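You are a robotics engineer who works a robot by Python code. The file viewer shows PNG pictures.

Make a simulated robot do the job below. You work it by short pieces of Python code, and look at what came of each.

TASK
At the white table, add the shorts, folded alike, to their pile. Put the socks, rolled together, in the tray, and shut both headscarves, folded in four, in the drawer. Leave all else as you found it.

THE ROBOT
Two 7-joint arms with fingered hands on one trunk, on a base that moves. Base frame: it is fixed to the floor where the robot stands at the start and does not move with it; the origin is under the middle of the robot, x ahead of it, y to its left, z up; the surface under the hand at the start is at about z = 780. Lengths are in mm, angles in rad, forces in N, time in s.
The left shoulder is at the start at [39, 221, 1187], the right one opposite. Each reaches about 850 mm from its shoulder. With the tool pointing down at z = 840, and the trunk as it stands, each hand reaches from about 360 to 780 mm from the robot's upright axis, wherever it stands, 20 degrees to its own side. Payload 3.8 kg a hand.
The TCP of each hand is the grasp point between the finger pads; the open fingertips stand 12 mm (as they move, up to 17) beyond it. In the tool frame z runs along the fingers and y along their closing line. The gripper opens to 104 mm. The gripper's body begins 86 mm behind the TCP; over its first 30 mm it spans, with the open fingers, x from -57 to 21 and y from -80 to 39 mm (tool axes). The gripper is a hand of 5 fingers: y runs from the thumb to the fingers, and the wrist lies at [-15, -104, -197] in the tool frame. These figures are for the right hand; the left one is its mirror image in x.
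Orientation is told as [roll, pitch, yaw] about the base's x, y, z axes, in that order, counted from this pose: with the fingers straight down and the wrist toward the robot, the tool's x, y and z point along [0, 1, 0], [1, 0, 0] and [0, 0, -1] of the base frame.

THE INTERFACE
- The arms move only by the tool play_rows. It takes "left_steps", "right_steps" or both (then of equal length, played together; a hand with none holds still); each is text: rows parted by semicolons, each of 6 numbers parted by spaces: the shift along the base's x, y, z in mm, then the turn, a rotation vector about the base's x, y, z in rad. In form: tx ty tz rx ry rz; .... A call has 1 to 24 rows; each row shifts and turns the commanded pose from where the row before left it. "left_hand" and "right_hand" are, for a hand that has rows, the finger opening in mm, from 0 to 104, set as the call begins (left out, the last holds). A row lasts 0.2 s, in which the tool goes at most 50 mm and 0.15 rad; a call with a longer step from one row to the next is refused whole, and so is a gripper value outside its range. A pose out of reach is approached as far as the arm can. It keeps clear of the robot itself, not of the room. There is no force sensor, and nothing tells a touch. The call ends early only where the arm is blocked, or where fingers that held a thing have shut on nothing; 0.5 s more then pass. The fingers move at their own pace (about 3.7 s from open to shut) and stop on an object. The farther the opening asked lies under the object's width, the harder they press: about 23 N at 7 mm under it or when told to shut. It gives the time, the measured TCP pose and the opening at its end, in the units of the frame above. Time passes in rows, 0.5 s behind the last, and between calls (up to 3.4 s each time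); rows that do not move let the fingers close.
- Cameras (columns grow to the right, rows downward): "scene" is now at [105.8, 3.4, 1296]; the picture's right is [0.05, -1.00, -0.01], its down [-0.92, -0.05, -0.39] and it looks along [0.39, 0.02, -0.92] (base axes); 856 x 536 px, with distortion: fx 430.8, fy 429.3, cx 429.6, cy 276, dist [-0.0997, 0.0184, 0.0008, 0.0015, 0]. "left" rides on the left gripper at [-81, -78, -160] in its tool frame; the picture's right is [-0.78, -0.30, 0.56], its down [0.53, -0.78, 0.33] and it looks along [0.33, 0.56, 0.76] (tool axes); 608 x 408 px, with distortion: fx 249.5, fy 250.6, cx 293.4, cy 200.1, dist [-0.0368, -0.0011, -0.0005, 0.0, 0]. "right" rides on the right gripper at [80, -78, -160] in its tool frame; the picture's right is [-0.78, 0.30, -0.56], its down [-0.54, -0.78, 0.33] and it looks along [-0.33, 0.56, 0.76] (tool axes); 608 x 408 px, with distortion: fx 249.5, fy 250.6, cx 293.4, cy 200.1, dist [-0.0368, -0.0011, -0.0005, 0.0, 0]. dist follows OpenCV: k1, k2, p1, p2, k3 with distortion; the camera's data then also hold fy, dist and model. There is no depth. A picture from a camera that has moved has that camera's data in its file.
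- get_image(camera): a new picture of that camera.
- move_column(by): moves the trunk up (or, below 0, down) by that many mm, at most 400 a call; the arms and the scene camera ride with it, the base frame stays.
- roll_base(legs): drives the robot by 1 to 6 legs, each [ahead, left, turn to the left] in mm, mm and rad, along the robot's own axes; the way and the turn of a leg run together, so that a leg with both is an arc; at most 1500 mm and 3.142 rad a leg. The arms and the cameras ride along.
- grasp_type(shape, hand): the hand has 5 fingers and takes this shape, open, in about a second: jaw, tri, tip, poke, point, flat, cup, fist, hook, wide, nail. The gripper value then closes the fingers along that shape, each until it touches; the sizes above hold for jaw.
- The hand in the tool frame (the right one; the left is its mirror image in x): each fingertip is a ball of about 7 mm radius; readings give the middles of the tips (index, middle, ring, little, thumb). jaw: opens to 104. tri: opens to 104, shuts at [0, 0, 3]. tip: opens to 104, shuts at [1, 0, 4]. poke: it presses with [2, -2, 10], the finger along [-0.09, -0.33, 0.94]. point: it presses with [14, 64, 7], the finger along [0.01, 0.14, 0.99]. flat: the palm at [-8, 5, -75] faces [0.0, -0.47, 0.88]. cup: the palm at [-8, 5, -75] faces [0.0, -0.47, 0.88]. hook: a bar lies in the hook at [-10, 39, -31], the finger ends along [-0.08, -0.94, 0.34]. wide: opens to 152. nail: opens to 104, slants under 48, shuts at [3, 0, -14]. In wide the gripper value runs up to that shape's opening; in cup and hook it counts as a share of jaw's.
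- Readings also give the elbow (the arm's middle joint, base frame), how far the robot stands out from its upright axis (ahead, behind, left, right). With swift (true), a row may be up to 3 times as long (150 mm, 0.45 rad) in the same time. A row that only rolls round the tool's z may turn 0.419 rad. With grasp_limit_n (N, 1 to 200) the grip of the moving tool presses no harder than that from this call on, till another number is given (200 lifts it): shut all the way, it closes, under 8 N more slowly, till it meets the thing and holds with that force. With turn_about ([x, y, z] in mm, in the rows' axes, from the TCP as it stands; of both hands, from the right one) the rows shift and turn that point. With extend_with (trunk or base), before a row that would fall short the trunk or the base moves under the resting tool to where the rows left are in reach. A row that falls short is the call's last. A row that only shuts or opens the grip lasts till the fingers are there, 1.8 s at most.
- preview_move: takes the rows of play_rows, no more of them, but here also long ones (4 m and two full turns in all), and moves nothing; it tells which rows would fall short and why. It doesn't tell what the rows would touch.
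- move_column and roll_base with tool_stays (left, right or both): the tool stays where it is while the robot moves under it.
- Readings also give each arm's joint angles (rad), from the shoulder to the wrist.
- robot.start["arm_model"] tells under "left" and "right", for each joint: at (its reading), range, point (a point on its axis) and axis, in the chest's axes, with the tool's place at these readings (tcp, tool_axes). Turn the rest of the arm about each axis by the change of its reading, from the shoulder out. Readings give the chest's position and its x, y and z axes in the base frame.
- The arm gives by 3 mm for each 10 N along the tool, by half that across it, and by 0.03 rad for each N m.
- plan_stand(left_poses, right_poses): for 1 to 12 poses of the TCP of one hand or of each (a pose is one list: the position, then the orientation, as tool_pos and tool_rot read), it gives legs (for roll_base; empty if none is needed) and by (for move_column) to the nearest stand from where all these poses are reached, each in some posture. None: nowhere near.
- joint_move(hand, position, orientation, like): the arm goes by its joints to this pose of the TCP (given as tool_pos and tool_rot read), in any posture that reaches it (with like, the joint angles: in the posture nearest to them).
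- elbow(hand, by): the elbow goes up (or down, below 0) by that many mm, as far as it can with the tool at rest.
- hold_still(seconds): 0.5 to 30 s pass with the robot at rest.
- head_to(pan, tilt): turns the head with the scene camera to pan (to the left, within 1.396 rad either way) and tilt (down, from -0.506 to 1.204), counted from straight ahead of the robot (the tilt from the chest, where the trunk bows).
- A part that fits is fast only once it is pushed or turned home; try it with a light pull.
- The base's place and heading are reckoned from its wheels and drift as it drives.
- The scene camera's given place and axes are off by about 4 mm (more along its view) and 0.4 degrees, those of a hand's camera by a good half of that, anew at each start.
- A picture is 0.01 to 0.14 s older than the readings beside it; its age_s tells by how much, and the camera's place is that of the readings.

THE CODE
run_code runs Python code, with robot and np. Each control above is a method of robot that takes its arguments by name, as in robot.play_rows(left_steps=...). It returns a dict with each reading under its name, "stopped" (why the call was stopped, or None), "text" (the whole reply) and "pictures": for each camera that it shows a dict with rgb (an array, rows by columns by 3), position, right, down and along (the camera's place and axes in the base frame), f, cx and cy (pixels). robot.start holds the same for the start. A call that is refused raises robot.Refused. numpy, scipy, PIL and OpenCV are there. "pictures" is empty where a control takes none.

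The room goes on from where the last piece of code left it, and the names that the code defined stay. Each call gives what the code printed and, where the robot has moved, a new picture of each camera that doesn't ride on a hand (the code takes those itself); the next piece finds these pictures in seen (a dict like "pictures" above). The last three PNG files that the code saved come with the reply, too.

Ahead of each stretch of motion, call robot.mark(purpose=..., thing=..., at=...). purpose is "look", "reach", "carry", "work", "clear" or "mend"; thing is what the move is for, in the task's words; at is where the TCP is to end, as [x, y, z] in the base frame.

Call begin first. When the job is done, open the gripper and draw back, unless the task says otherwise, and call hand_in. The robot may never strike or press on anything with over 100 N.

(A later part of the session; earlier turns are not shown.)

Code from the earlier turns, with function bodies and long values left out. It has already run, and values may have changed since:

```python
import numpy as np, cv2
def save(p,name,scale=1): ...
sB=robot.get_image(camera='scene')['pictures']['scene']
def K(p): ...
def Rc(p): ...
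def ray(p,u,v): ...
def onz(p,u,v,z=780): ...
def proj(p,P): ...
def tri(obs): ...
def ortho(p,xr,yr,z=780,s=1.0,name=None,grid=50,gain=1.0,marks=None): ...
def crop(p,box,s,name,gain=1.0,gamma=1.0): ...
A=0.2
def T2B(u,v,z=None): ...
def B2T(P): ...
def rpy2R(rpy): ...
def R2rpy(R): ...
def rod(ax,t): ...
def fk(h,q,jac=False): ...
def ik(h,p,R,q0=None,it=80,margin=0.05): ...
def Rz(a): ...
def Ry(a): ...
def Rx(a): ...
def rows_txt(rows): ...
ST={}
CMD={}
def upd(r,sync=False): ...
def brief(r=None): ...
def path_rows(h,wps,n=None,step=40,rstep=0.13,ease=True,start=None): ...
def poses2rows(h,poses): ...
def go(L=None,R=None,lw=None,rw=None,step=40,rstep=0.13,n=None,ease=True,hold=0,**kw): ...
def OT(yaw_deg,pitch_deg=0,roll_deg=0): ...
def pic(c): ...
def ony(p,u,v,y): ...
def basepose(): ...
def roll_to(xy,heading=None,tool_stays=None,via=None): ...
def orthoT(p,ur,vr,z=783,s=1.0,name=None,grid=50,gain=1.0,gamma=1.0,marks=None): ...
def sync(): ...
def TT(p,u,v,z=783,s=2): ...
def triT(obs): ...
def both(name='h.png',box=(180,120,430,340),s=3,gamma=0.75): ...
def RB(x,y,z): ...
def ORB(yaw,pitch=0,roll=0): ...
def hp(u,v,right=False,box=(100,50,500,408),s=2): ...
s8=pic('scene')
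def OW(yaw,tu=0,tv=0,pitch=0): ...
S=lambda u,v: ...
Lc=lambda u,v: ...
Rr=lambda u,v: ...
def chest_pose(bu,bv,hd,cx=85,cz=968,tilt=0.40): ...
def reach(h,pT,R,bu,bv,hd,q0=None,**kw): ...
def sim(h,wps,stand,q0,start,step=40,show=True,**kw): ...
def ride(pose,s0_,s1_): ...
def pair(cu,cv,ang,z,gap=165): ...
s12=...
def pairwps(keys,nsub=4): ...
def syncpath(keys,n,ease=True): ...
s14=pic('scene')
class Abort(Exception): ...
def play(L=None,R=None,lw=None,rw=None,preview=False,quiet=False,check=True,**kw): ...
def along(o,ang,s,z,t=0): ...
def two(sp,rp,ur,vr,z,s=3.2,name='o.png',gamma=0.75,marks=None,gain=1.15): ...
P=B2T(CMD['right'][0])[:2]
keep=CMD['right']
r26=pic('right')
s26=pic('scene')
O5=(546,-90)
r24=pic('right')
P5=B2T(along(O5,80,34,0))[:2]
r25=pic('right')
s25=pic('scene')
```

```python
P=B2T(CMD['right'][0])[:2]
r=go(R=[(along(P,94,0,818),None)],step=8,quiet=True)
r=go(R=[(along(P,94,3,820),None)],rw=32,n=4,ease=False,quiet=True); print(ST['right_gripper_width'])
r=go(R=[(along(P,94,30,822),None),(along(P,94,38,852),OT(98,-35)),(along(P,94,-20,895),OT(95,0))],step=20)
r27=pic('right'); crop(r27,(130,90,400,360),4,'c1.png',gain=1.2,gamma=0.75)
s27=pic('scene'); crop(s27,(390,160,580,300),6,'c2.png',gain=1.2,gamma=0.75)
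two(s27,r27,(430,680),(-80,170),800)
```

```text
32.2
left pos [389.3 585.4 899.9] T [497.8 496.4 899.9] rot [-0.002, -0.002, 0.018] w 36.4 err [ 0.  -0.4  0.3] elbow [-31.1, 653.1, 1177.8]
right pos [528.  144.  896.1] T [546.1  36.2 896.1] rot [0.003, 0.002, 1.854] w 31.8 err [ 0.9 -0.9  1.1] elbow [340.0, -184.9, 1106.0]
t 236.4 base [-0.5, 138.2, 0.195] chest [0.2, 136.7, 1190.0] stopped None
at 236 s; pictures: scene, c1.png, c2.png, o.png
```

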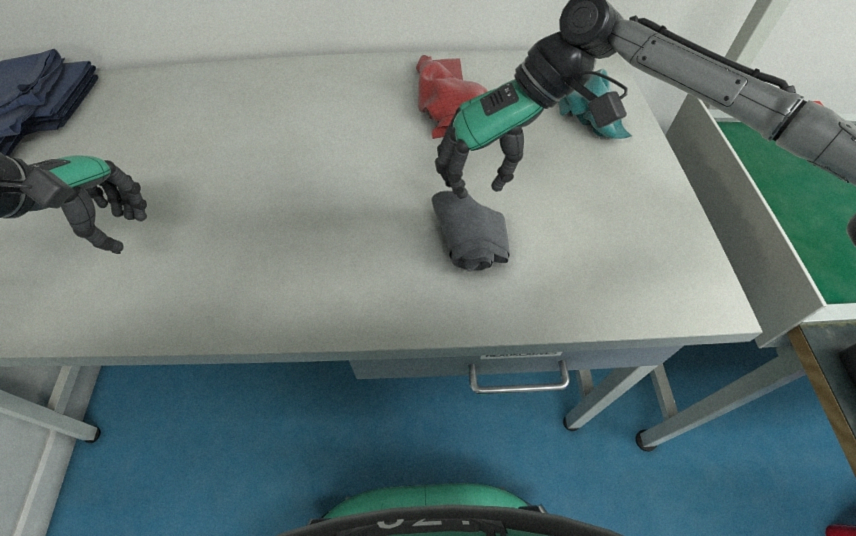

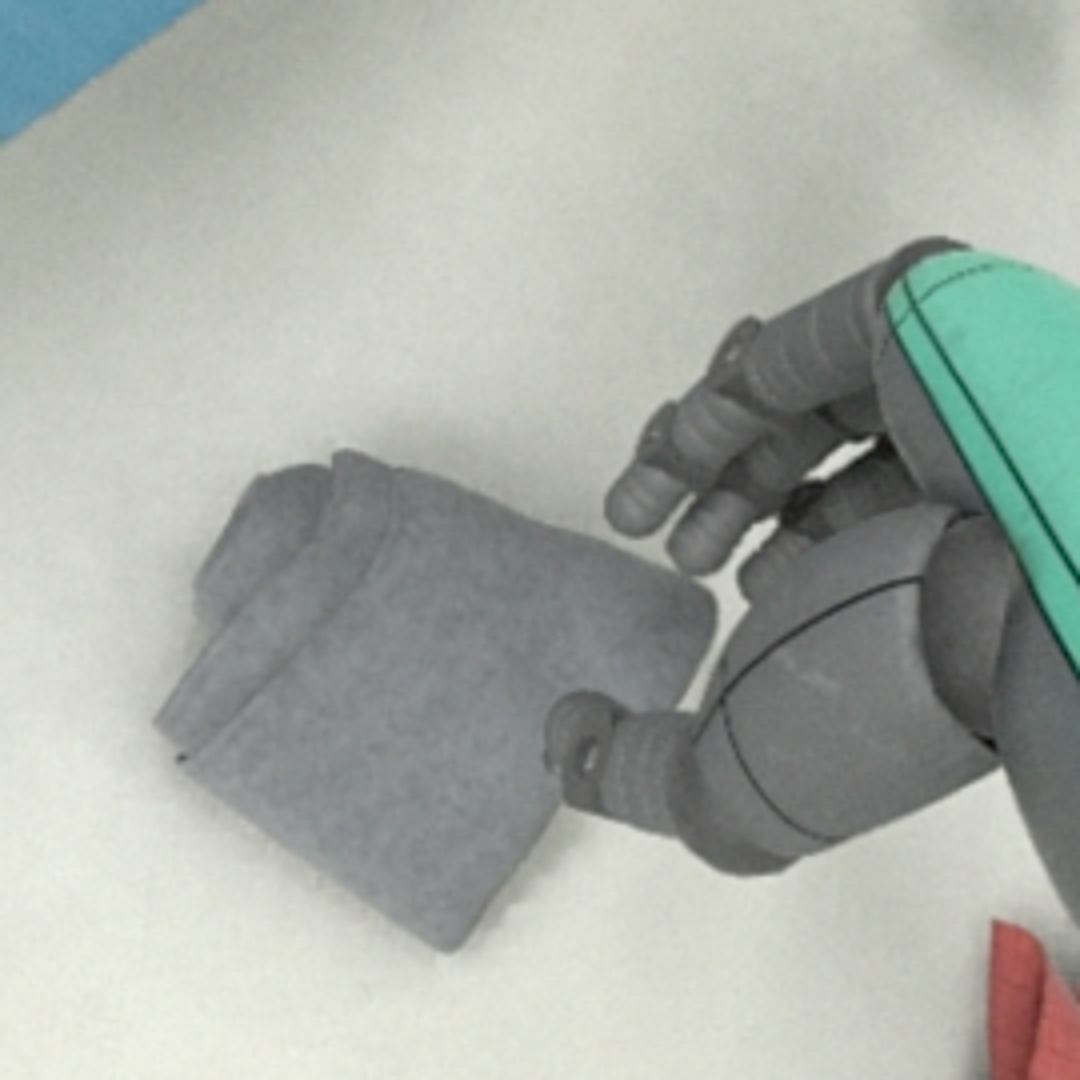

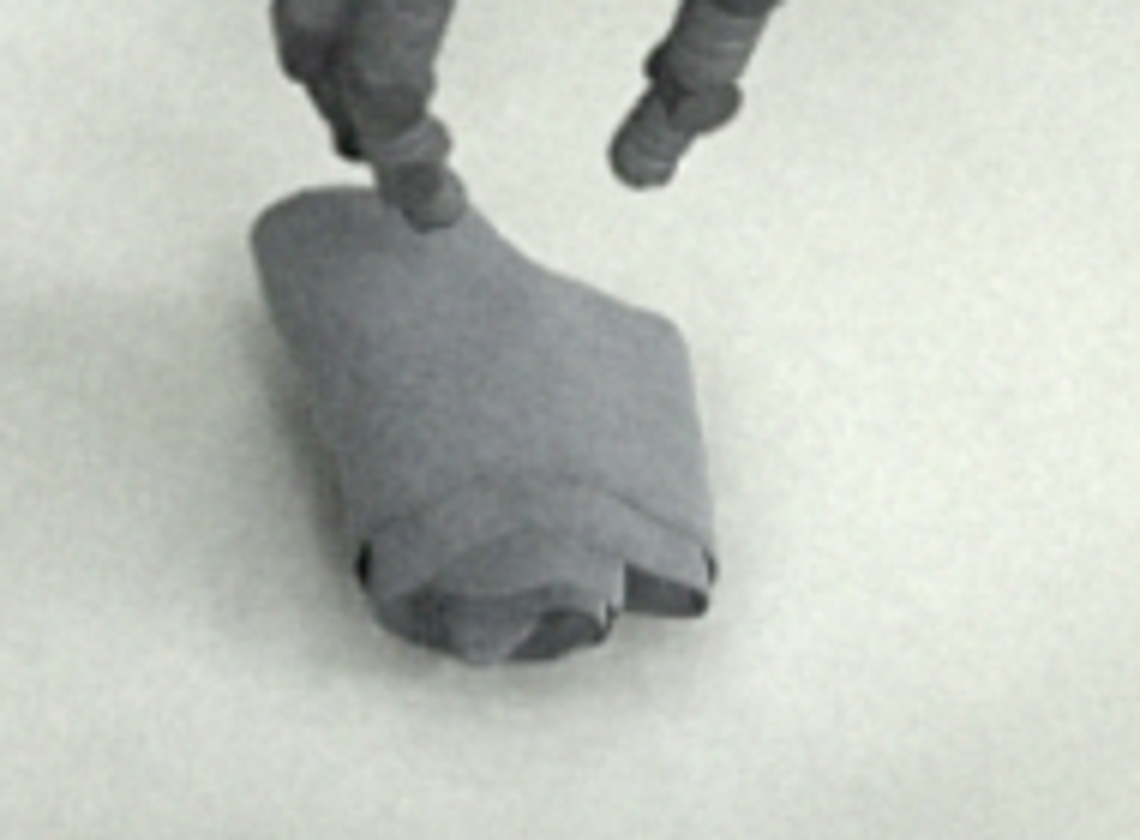

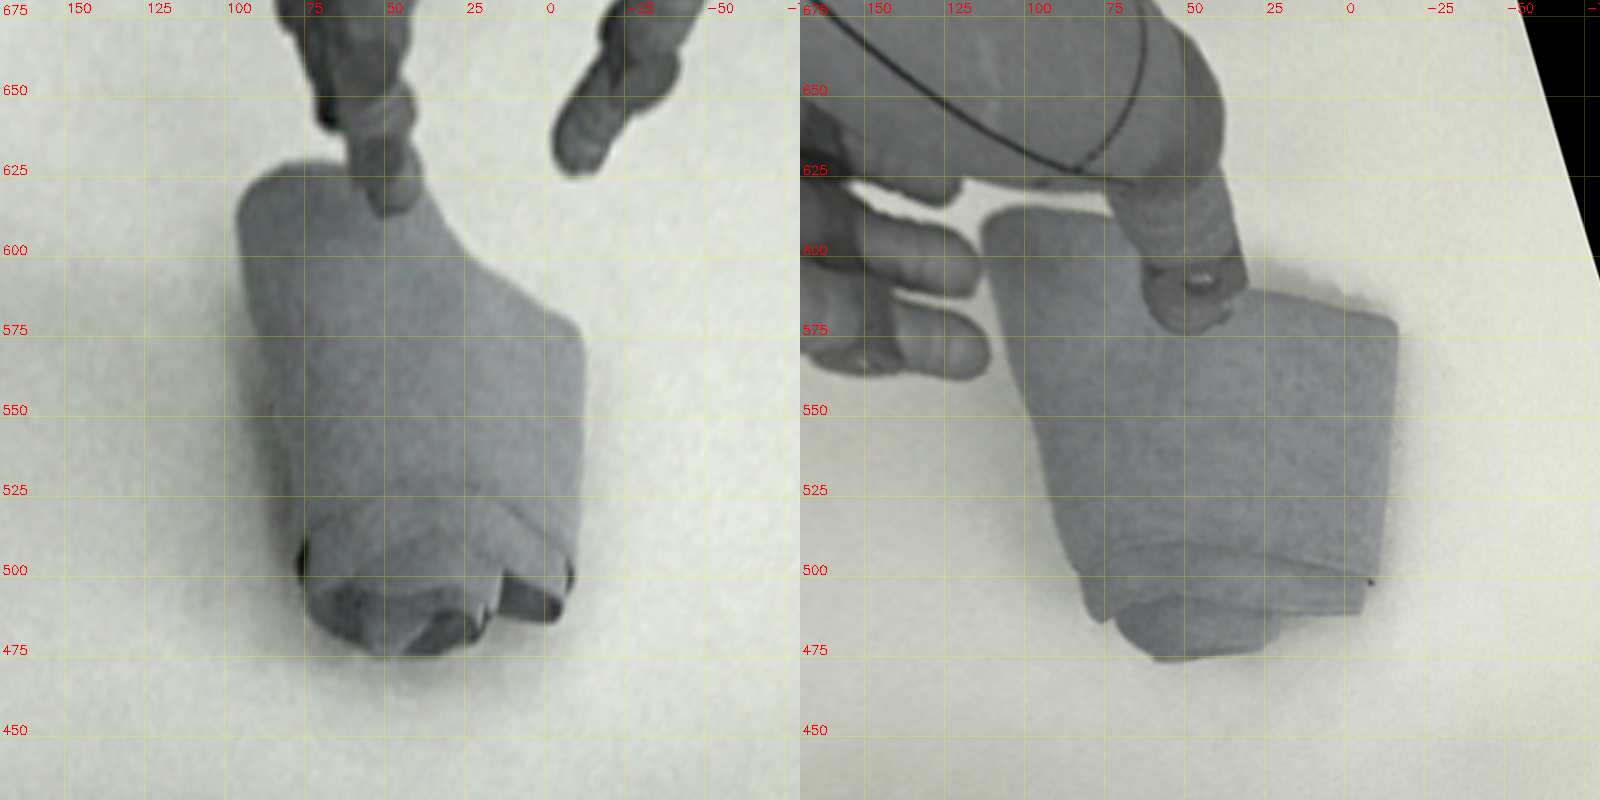

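```python
robot.mark(purpose='reach',thing='socks',at=list(T2B(535,37,792)))
r=go(L=[(T2B(525,200,900),OT(-60)),(T2B(535,50,885),OT(-87)),(T2B(535,37,850),None)],R=[(T2B(540,-170,915),OT(50)),(T2B(520,-220,915),OT(25))],lw=104,step=30)
l28=pic('left'); crop(l28,(170,110,450,380),4,'c1.png',gain=1.1,gamma=0.8)
s28=pic('scene'); two(s28,l28,(430,680),(-80,170),800)
```

```text
left pos [516.7 142.1 849.7] T [534.6  36.6 849.7] rot [-0.002, 0.005, -1.319] w 96.6 err [-0.3 -0.5 -0.3] elbow [265.2, 460.2, 1116.0]
right pos [ 553.3 -112.7  916.3] T [ 519.9 -220.4  916.3] rot [-0.002, 0.003, 0.634] w 31.8 err [-0.  -0.4  1.3] elbow [192.8, -343.0, 1165.0]
t 240.7 base [-0.5, 138.2, 0.195] chest [0.5, 136.8, 1189.2] stopped None
at 241 s; pictures: scene, c1.png, o.png
```

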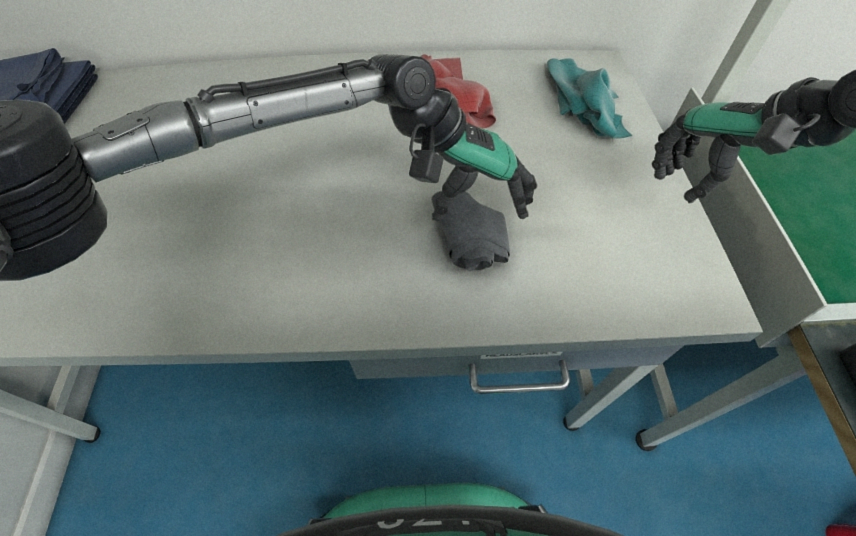

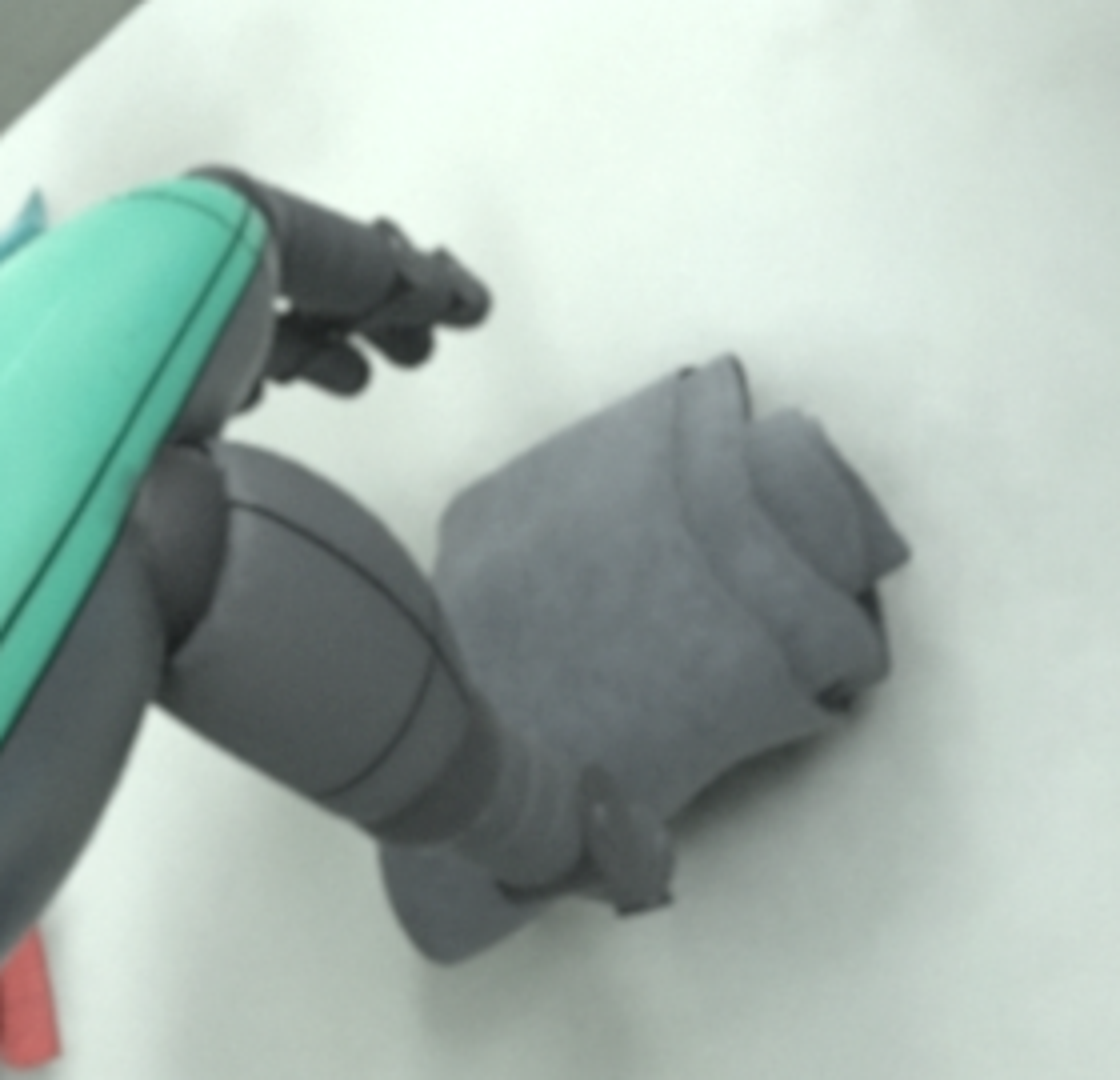

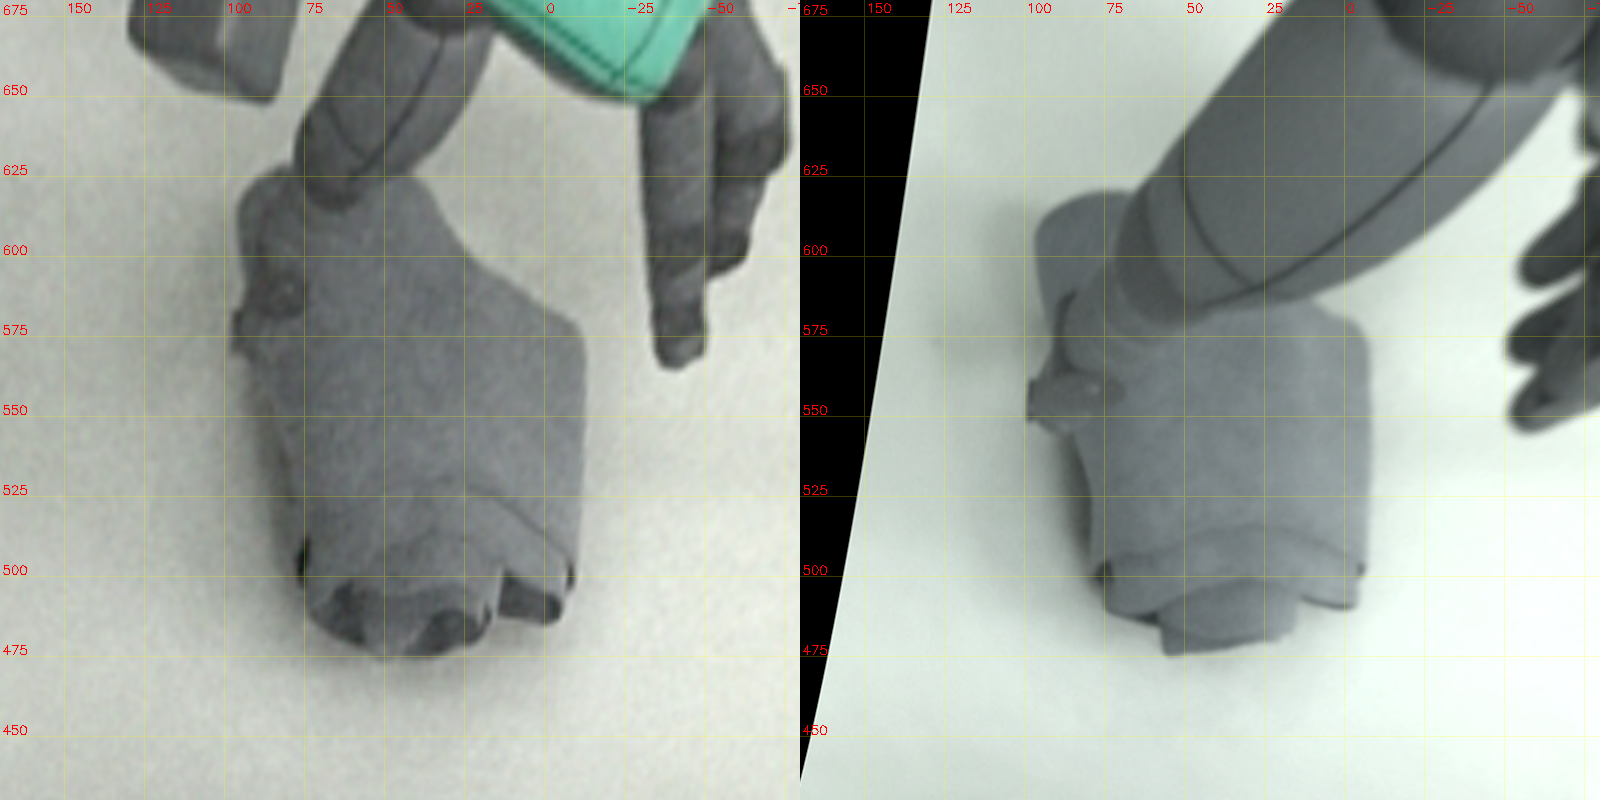

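```python
r=go(L=[(T2B(534,39,792),None)],step=15)
r=go(L=[(T2B(534,47,792),None)],lw=32,n=12,ease=False,hold=2)
print(ST['left_fingertips'])
l28=pic('left'); crop(l28,(170,110,450,380),4,'c0.png',gain=1.1,gamma=0.8)
robot.mark(purpose='carry',thing='socks',at=list(T2B(500,1010,800)))
r=go(L=[(T2B(534,50,830),None),(T2B(530,70,890),None)],step=20)
l28=pic('left'); crop(l28,(170,110,450,380),4,'c1.png',gain=1.1,gamma=0.8)
s28=pic('scene'); crop(s28,(370,130,560,280),6,'c2.png',gain=1.2,gamma=0.75)
r28=pic('right')
```

```text
left pos [515.6 143.9 792.3] T [533.9  38.6 792.3] rot [-0.002, 0.007, -1.319] w 96.6 err [-0.  -0.4  0.3] elbow [259.9, 445.9, 1087.9]
right pos [ 553.6 -112.8  916.6] T [ 520.2 -220.5  916.6] rot [-0.002, 0.003, 0.635] w 31.8 err [ 0.3 -0.5  1.6] elbow [193.0, -343.1, 1165.9]
t 245.3 base [-0.5, 138.2, 0.195] chest [0.2, 136.5, 1190.1] stopped None
left pos [515.2 152.3 793.4] T [535.2  46.9 793.4] rot [-0.002, -0.002, -1.32] w 20.6 err [1.2 0.1 1.4] elbow [256.9, 453.8, 1087.1]
right pos [ 553.5 -112.8  916.6] T [ 520.1 -220.5  916.6] rot [-0.002, 0.003, 0.635] w 31.8 err [ 0.2 -0.5  1.6] elbow [193.0, -343.1, 1165.9]
t 249.7 base [-0.5, 138.2, 0.195] chest [0.1, 136.5, 1190.1] stopped None
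[[-5.4, 17.0, 4.0], [10.8, 18.4, 3.1], [28.3, 10.9, -0.5], [42.4, 14.2, -12.2], [0.4, -18.8, 2.8]]
left pos [506.5 174.9 891.1] T [531.2  70.8 891.1] rot [0.0, 0.003, -1.319] w 20.6 err [1.  1.  1.1] elbow [253.1, 497.2, 1137.0]
right pos [ 553.5 -112.7  916.6] T [ 520.1 -220.4  916.6] rot [-0.002, 0.003, 0.635] w 31.8 err [ 0.2 -0.4  1.6] elbow [193.1, -343.2, 1164.9]
t 251.5 base [-0.5, 138.2, 0.195] chest [0.2, 136.6, 1189.8] stopped None
at 252 s; pictures: scene, c0.png, c1.png, c2.png
```

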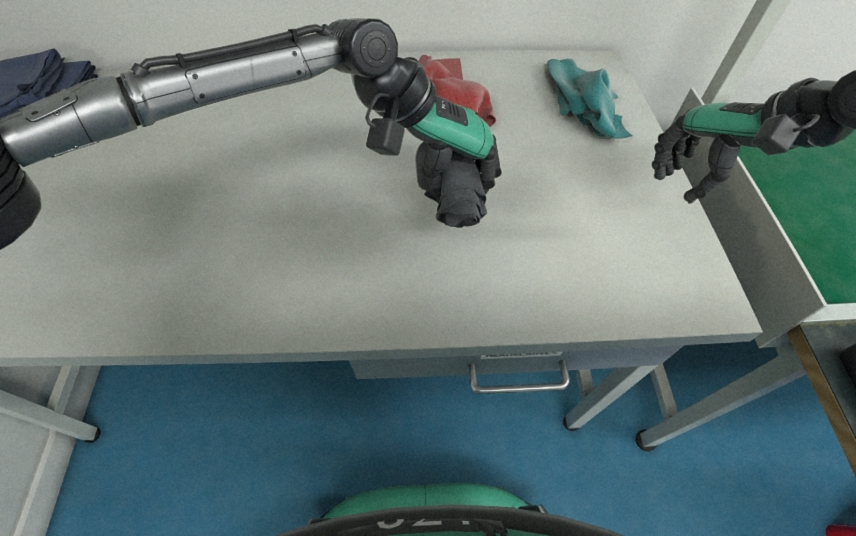

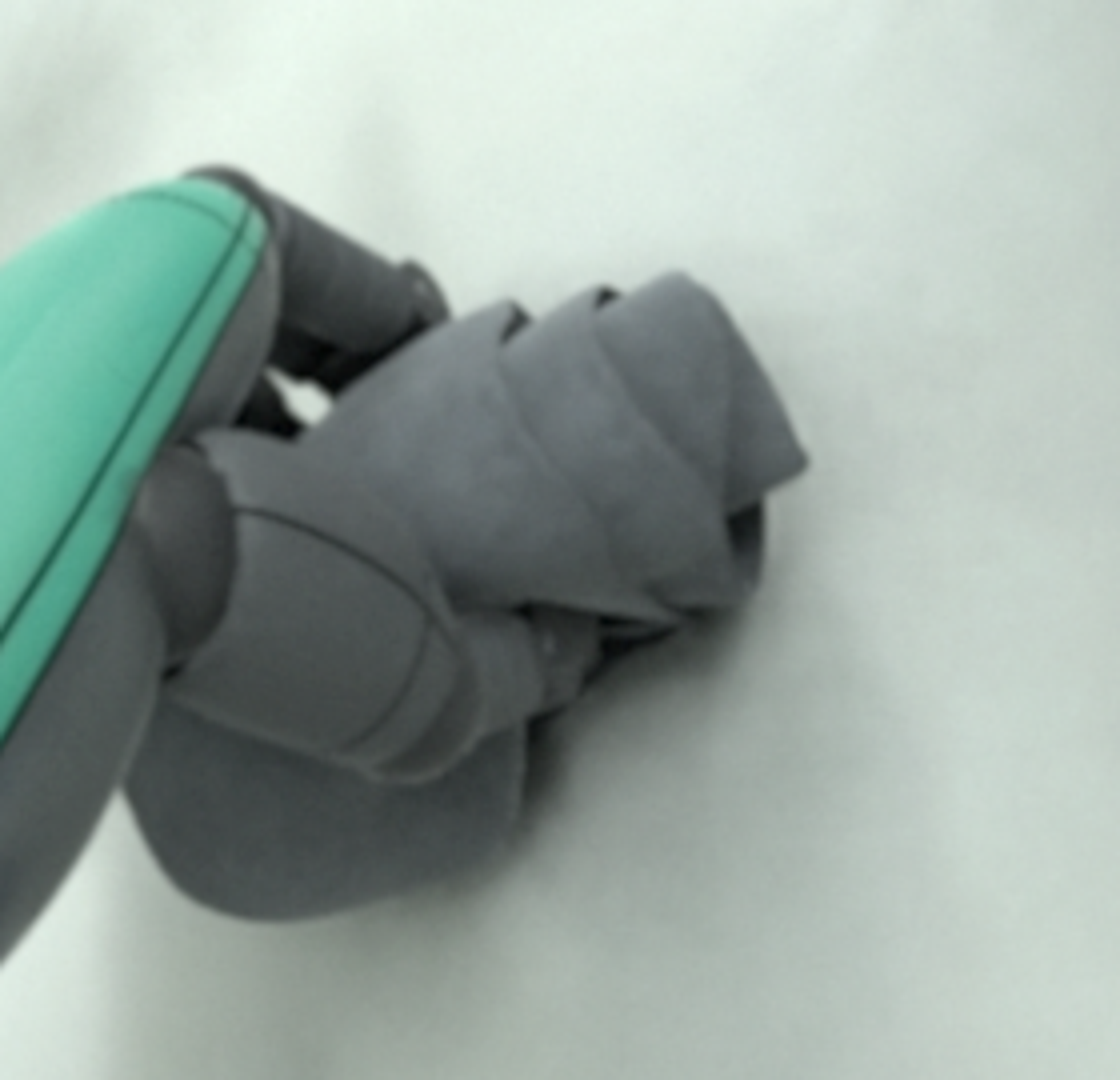

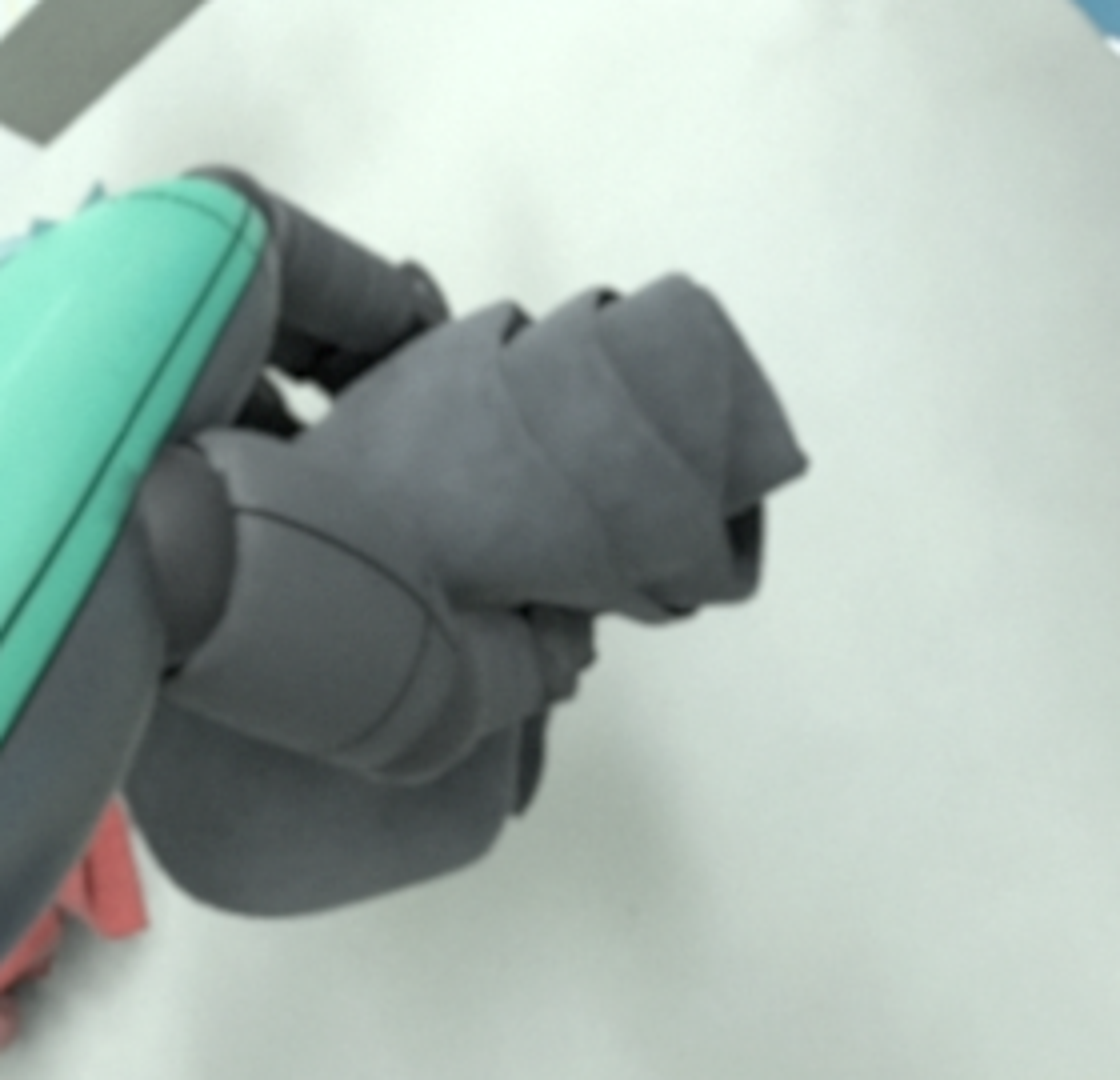

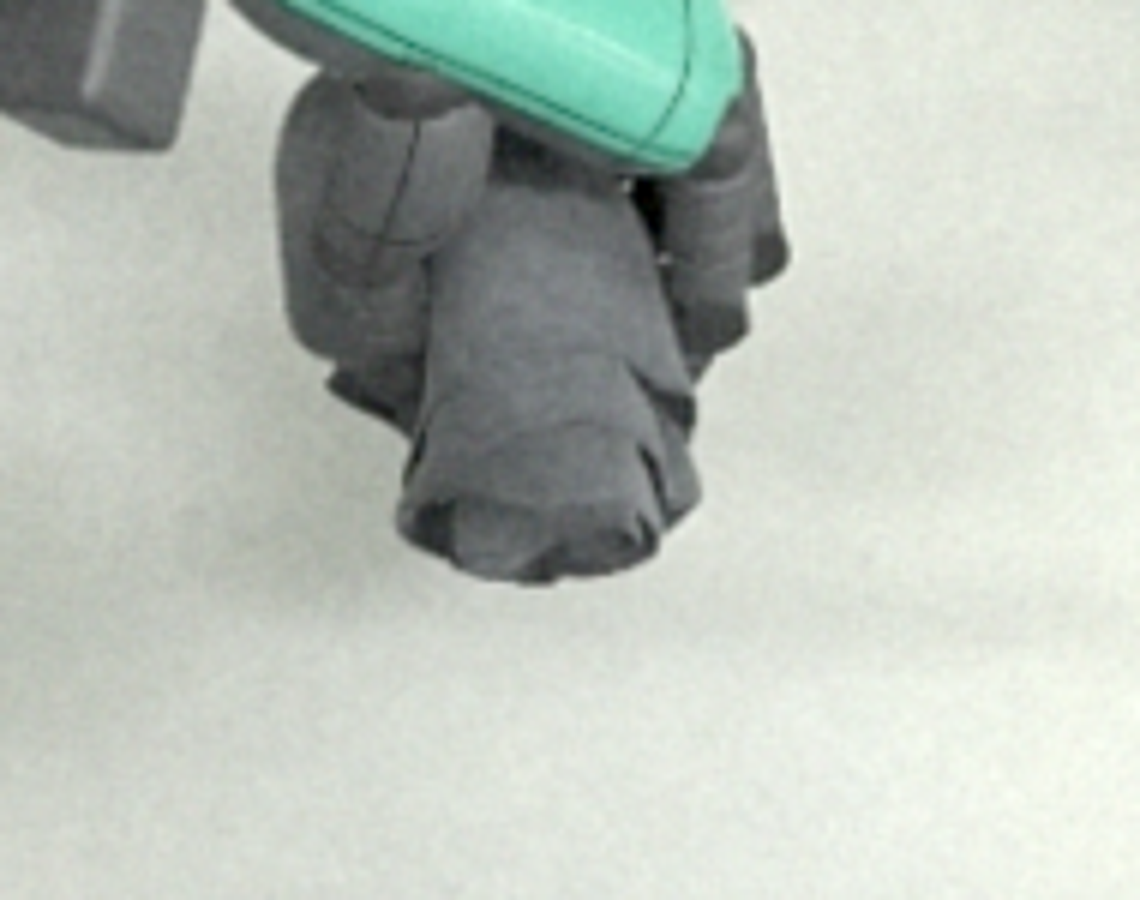

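```python
print('rim farL',triT([(s12,90,192),(s14,172,396),(sB,172/2,699/2)]),'rim farR',triT([(s12,297,212),(s14,441,487),(s8,110,209)]))
orthoT(s12,(350,700),(850,1220),z=822,s=2.5,name='o.png',grid=25)
r=go(L=[(T2B(515,250,900),OT(-50)),(T2B(500,430,900),OT(-15))],R=[(T2B(470,-150,915),OT(15))],step=35)
print(B2T(np.array(ST['left_elbow'])))
```

```text
rim farL (array([ 608.9, 1139.1,  812.5]), array([2.5, 0.6, 1.9])) rim farR (array([607.4, 904.5, 816.5]), array([0.8, 0.8, 1.6]))
left pos [404.8 521.9 900.3] T [500.4 431.1 900.3] rot [-0.002, 0.0, -0.064] w 20.6 err [0.2 1.1 0.3] elbow [1.1, 654.9, 1175.0]
right pos [491.1 -54.5 916.5] T [ 470.5 -151.   916.5] rot [-0.003, -0.002, 0.456] w 31.8 err [ 0.7 -0.9  1.5] elbow [179.9, -349.0, 1171.3]
t 254.6 base [-0.5, 138.2, 0.195] chest [0.1, 136.6, 1190.4] stopped None
[ 131.18661797  641.62706556 1175.        ]
at 255 s; pictures: scene, o.png
```

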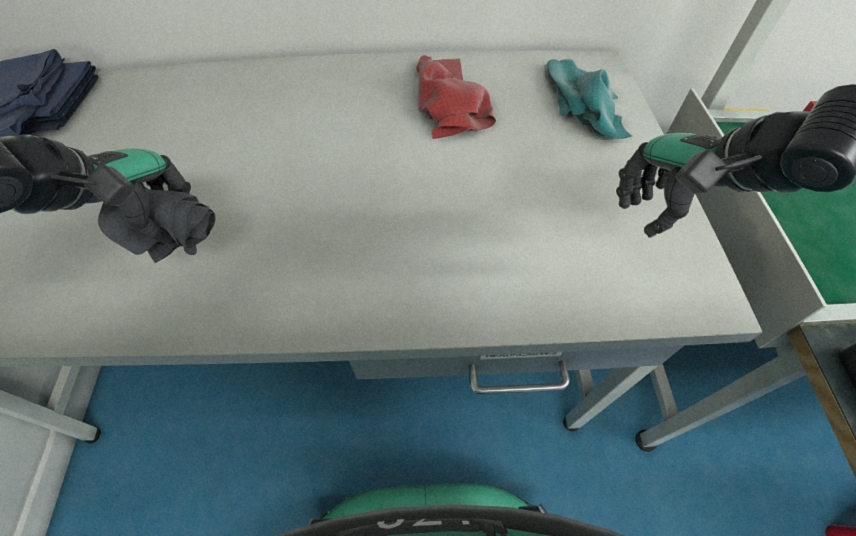

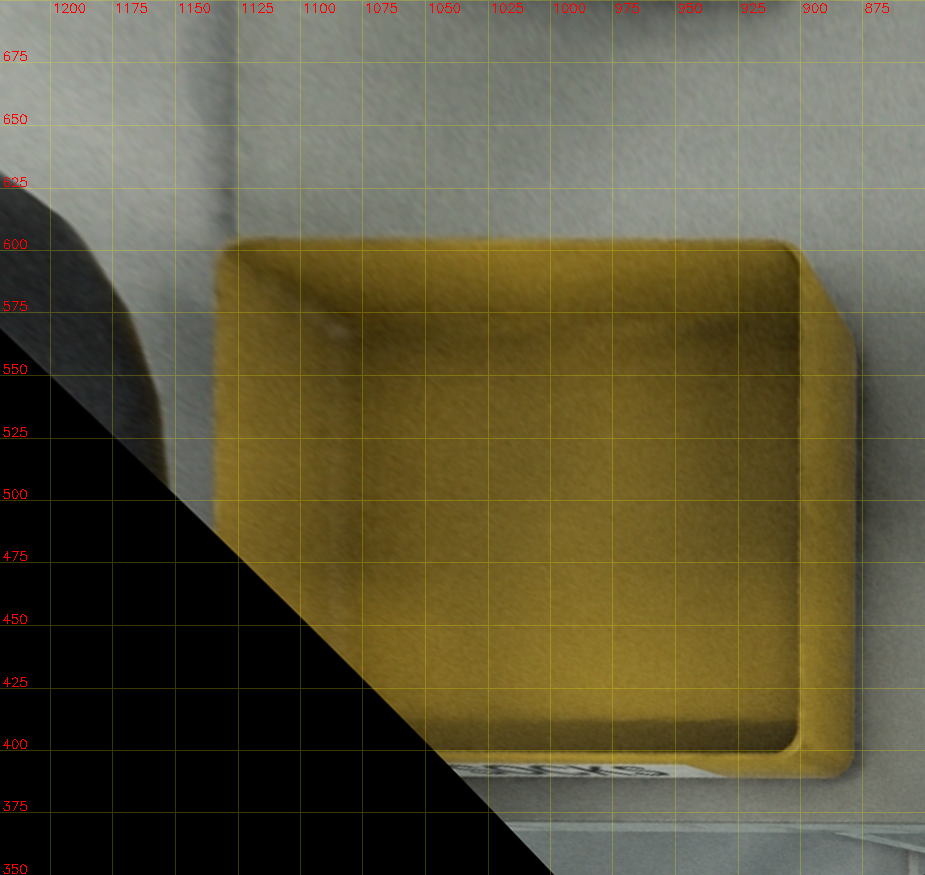

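```python
r=robot.elbow(hand='left',by=-200); upd(r); e=B2T(np.array(ST['left_elbow'])); print(e,ST['left_joint angles'],ST['stands out'])
if e[1]-135+715<1125:
    r=roll_to(T2B(28,718)); sync(); print(B2T(np.array(ST['left_elbow'])))
    r=robot.head_to(pan=0.4,tilt=0.9); upd(r)
    s29=pic('scene'); l29=pic('left'); save(l29,'l.png',2)
    orthoT(s29,(350,700),(850,1220),z=818,s=2.5,name='o.png',grid=25)
```

```text
[108.27367    563.82837139 982.9       ] [0.143, 0.792, 0.037, 2.082, 0.82, -1.342, 0.101] [530.0, 340.0, 500.0, 580.0]
at 259 s; pictures: scene
```

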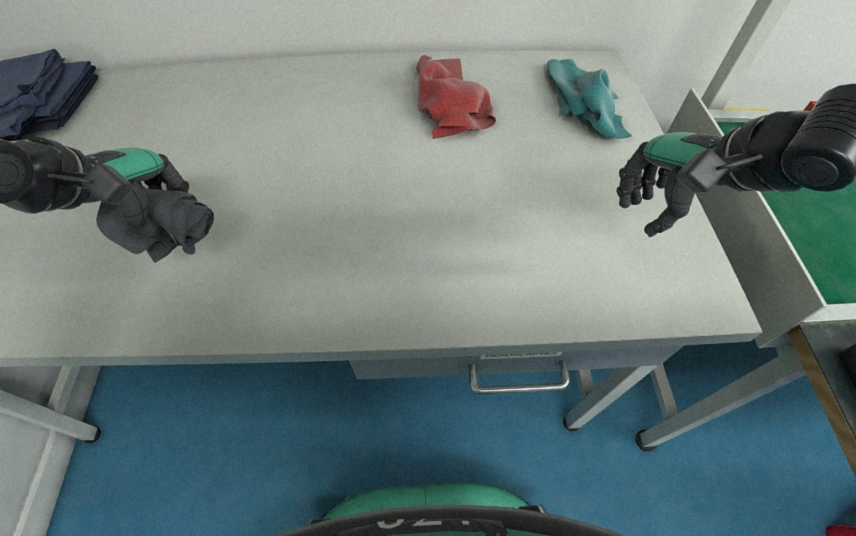

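```python
r=roll_to(T2B(72,652),heading=A+np.radians(8)); sync(); print(B2T(np.array(ST['left_elbow'])))
r=robot.head_to(pan=0.35,tilt=0.9); upd(r)
s29=pic('scene'); l29=pic('left'); save(l29,'l.png',2)
orthoT(s29,(350,700),(850,1220),z=818,s=2.5,name='o.png',grid=25)
```

```text
left pos [ 292.6 1083.3  900.8] T [ 502.  1003.6  900.8] rot [0.003, 0.0, 0.073] w 20.6 err [-0.3  1.6  0.8] elbow [-122.0, 1080.0, 983.8]
right pos [457.2 525.  916. ] T [552.4 423.7 916. ] rot [-0.002, -0.002, 0.596] w 31.8 err [0.9 0.6 1. ] elbow [188.9, 192.2, 1171.0]
t 263.3 base [-56.2, 647.4, 0.332] chest [-55.1, 646.2, 1190.0] stopped None
[  94.99475476 1082.70956243  983.8       ]
at 265 s; pictures: scene, l.png, o.png
```

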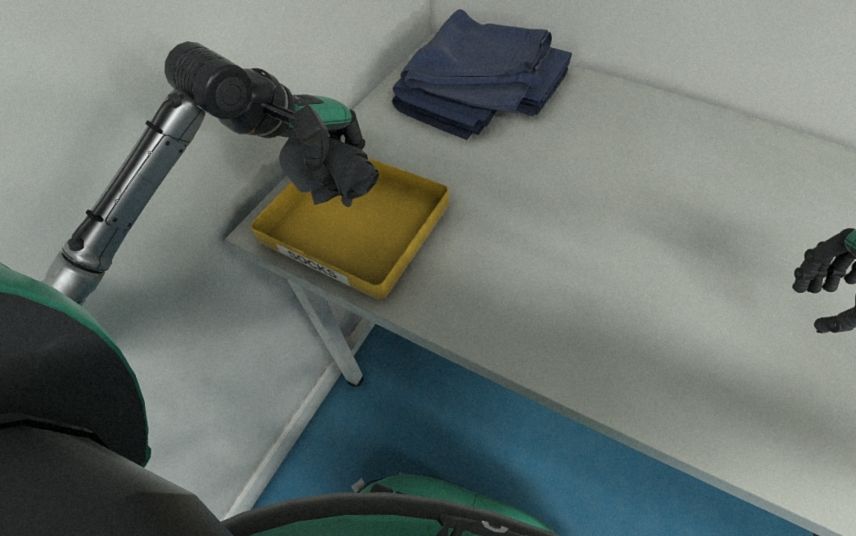

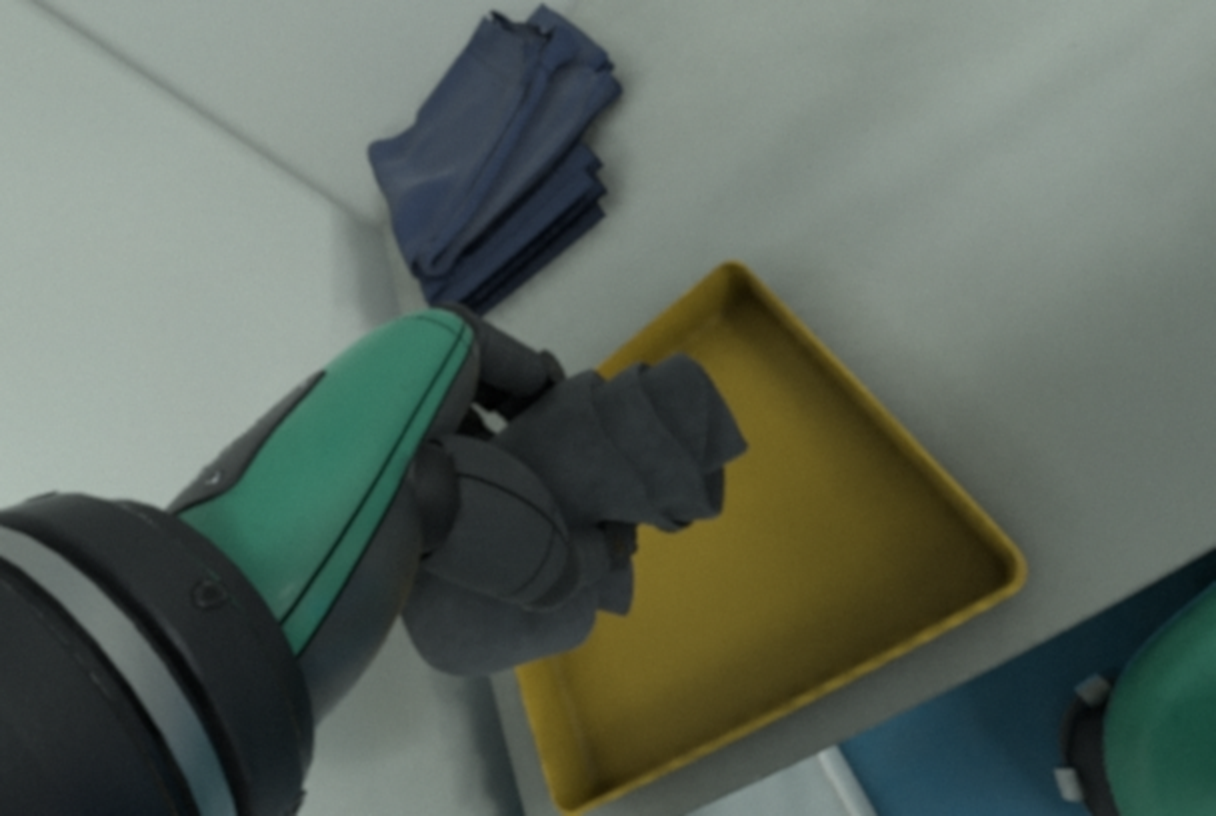

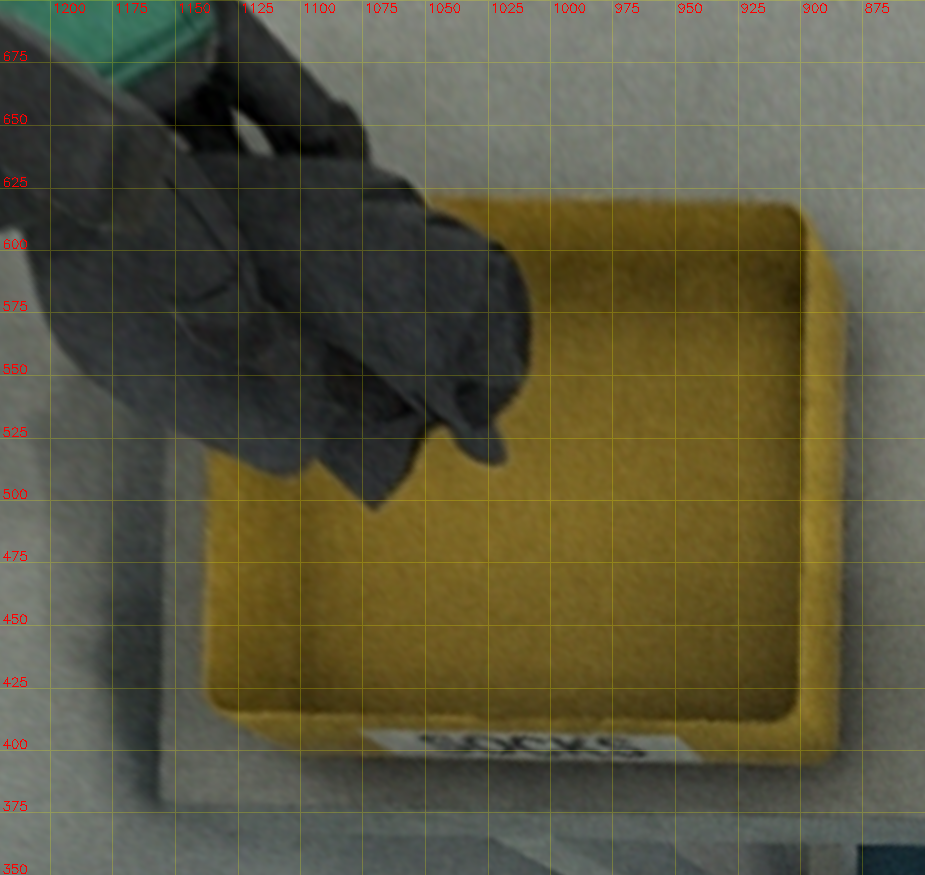

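```python
r=go(L=[(T2B(490,1008,845),OT(-5)),(T2B(500,1008,818),None),(T2B(522,1008,797),None)],step=15); print(B2T(np.array(ST['left_elbow'])))
robot.mark(purpose='clear',thing='socks',at=list(T2B(500,900,920)))
r=go(L=[(T2B(522,1008,798),None)],lw=88,n=12,ease=False,quiet=True); print(ST['left_gripper_width'])
r=go(L=[(T2B(522,1008,860),None),(T2B(510,960,910),None),(T2B(520,860,930),OT(5))],step=25); print(B2T(np.array(ST['left_elbow'])))
s30=pic('scene'); l30=pic('left'); crop(s30,(230,130,470,320),5,'c1.png',gain=1.3,gamma=0.7); save(l30,'l.png',1.5)
```

```text
left pos [ 311.  1093.4  796.7] T [ 522.  1009.8  796.7] rot [0.002, 0.0, 0.112] w 20.6 err [-0.3  1.8 -0.3] elbow [-119.0, 1053.9, 959.0]
right pos [456.5 526.8 916.3] T [552.1 425.6 916.3] rot [-0.003, -0.002, 0.596] w 31.8 err [-0.7  1.8  0.3] elbow [188.9, 192.2, 1171.0]
t 267.6 base [-56.3, 647.8, 0.332] chest [-55.9, 648.4, 1190.1] stopped None
[  92.74968496 1056.53381675  959.        ]
87.1
left pos [338.6 947.6 929.1] T [520.1 861.4 929.1] rot [0.002, -0.003, 0.285] w 87.1 err [-0.2  1.4 -0.9] elbow [-26.0, 1035.1, 952.0]
right pos [456.5 527.  916.3] T [552.1 425.8 916.3] rot [-0.003, -0.002, 0.596] w 31.8 err [-0.7  2.   0.3] elbow [188.9, 192.2, 1171.0]
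t 273.7 base [-56.3, 647.8, 0.332] chest [-55.9, 648.5, 1190.1] stopped None
[ 180.16089328 1019.63231732  952.        ]
at 274 s; pictures: scene, c1.png, l.png
```

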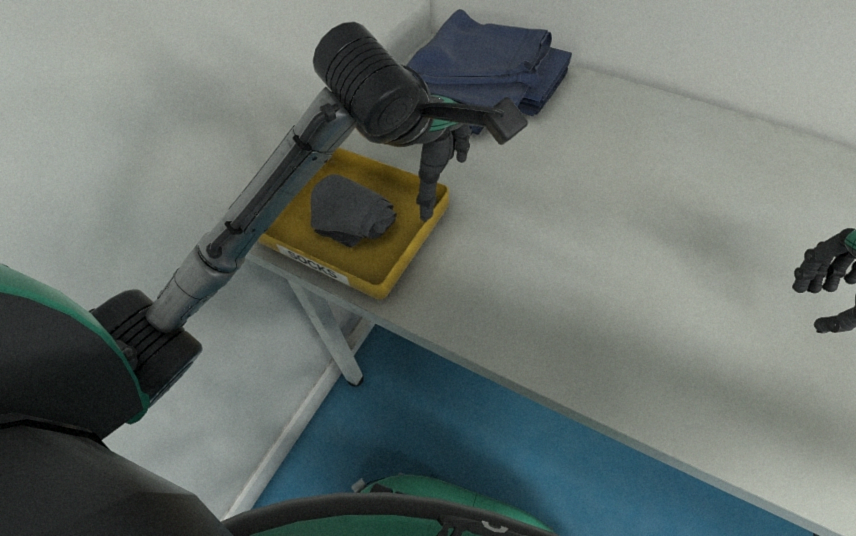

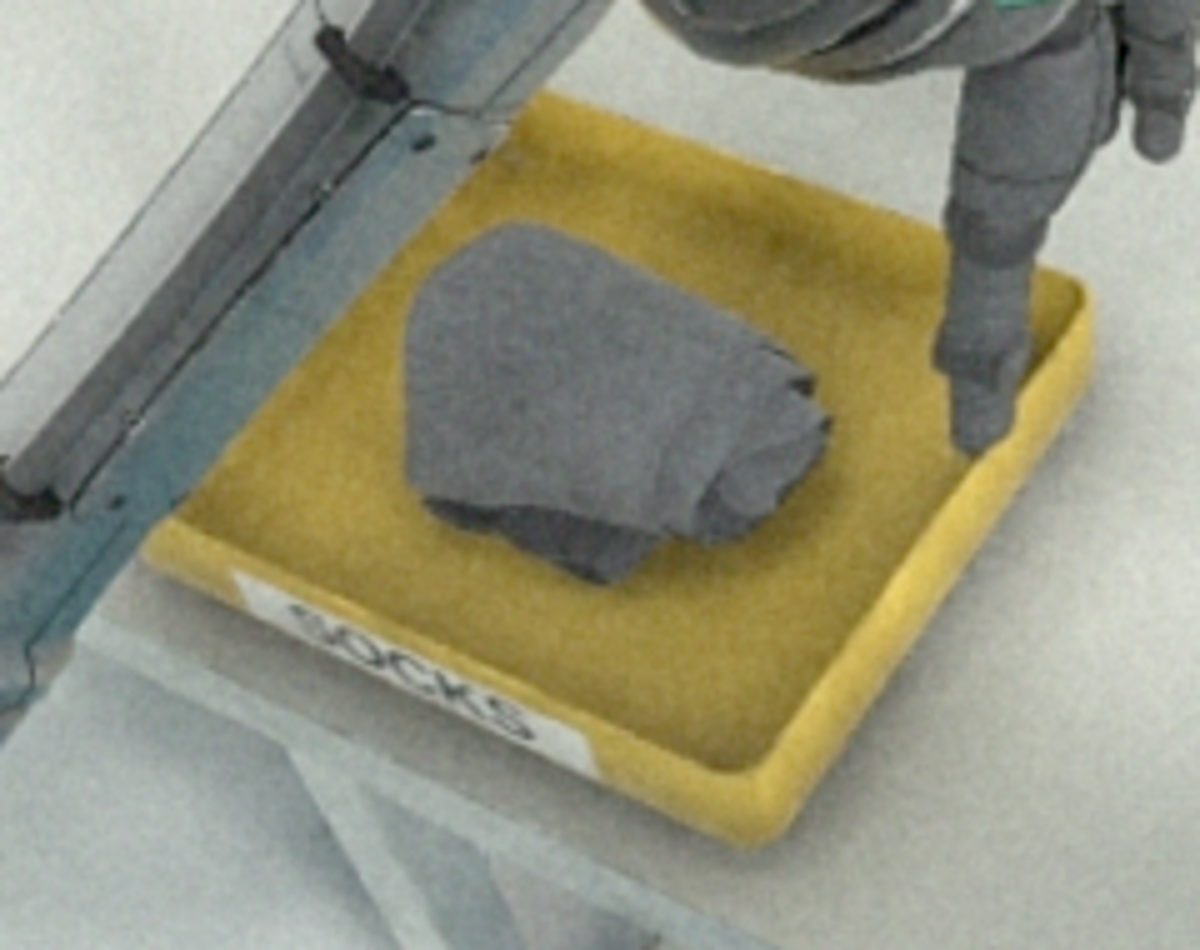

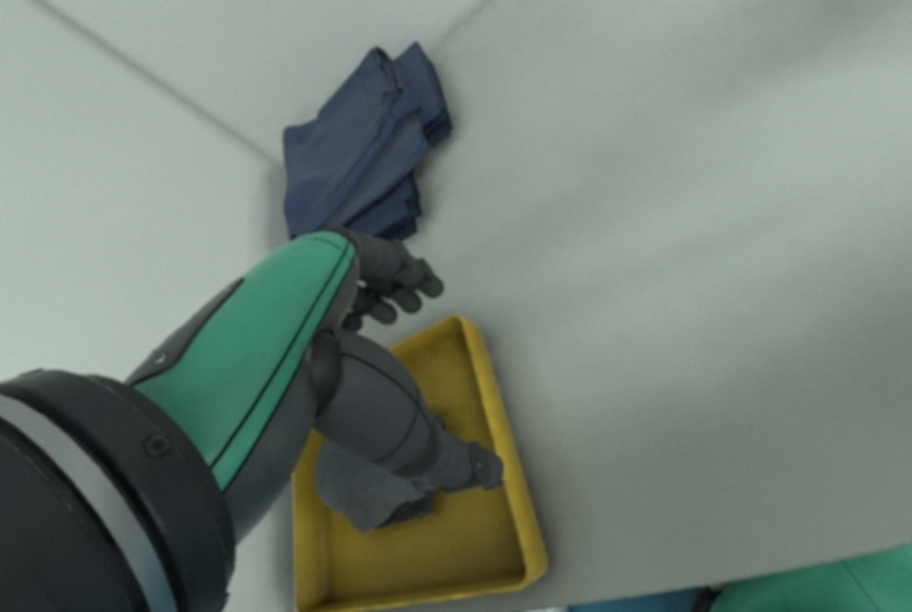

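```python
sp=pic('scene'); save(sp,'s.png',2)
brief()
```

```text
left pos [338.6 947.6 929.1] T [520.1 861.4 929.1] rot [0.002, -0.003, 0.285] w 87.1 err [-0.2  1.4 -0.9] elbow [-26.0, 1035.1, 952.0]
right pos [456.5 527.  916.3] T [552.1 425.8 916.3] rot [-0.003, -0.002, 0.596] w 31.8 err [-0.7  2.   0.3] elbow [188.9, 192.2, 1171.0]
t 273.7 base [-56.3, 647.8, 0.332] chest [-55.9, 648.5, 1190.1] stopped None
at 274 s; pictures: s.png
```

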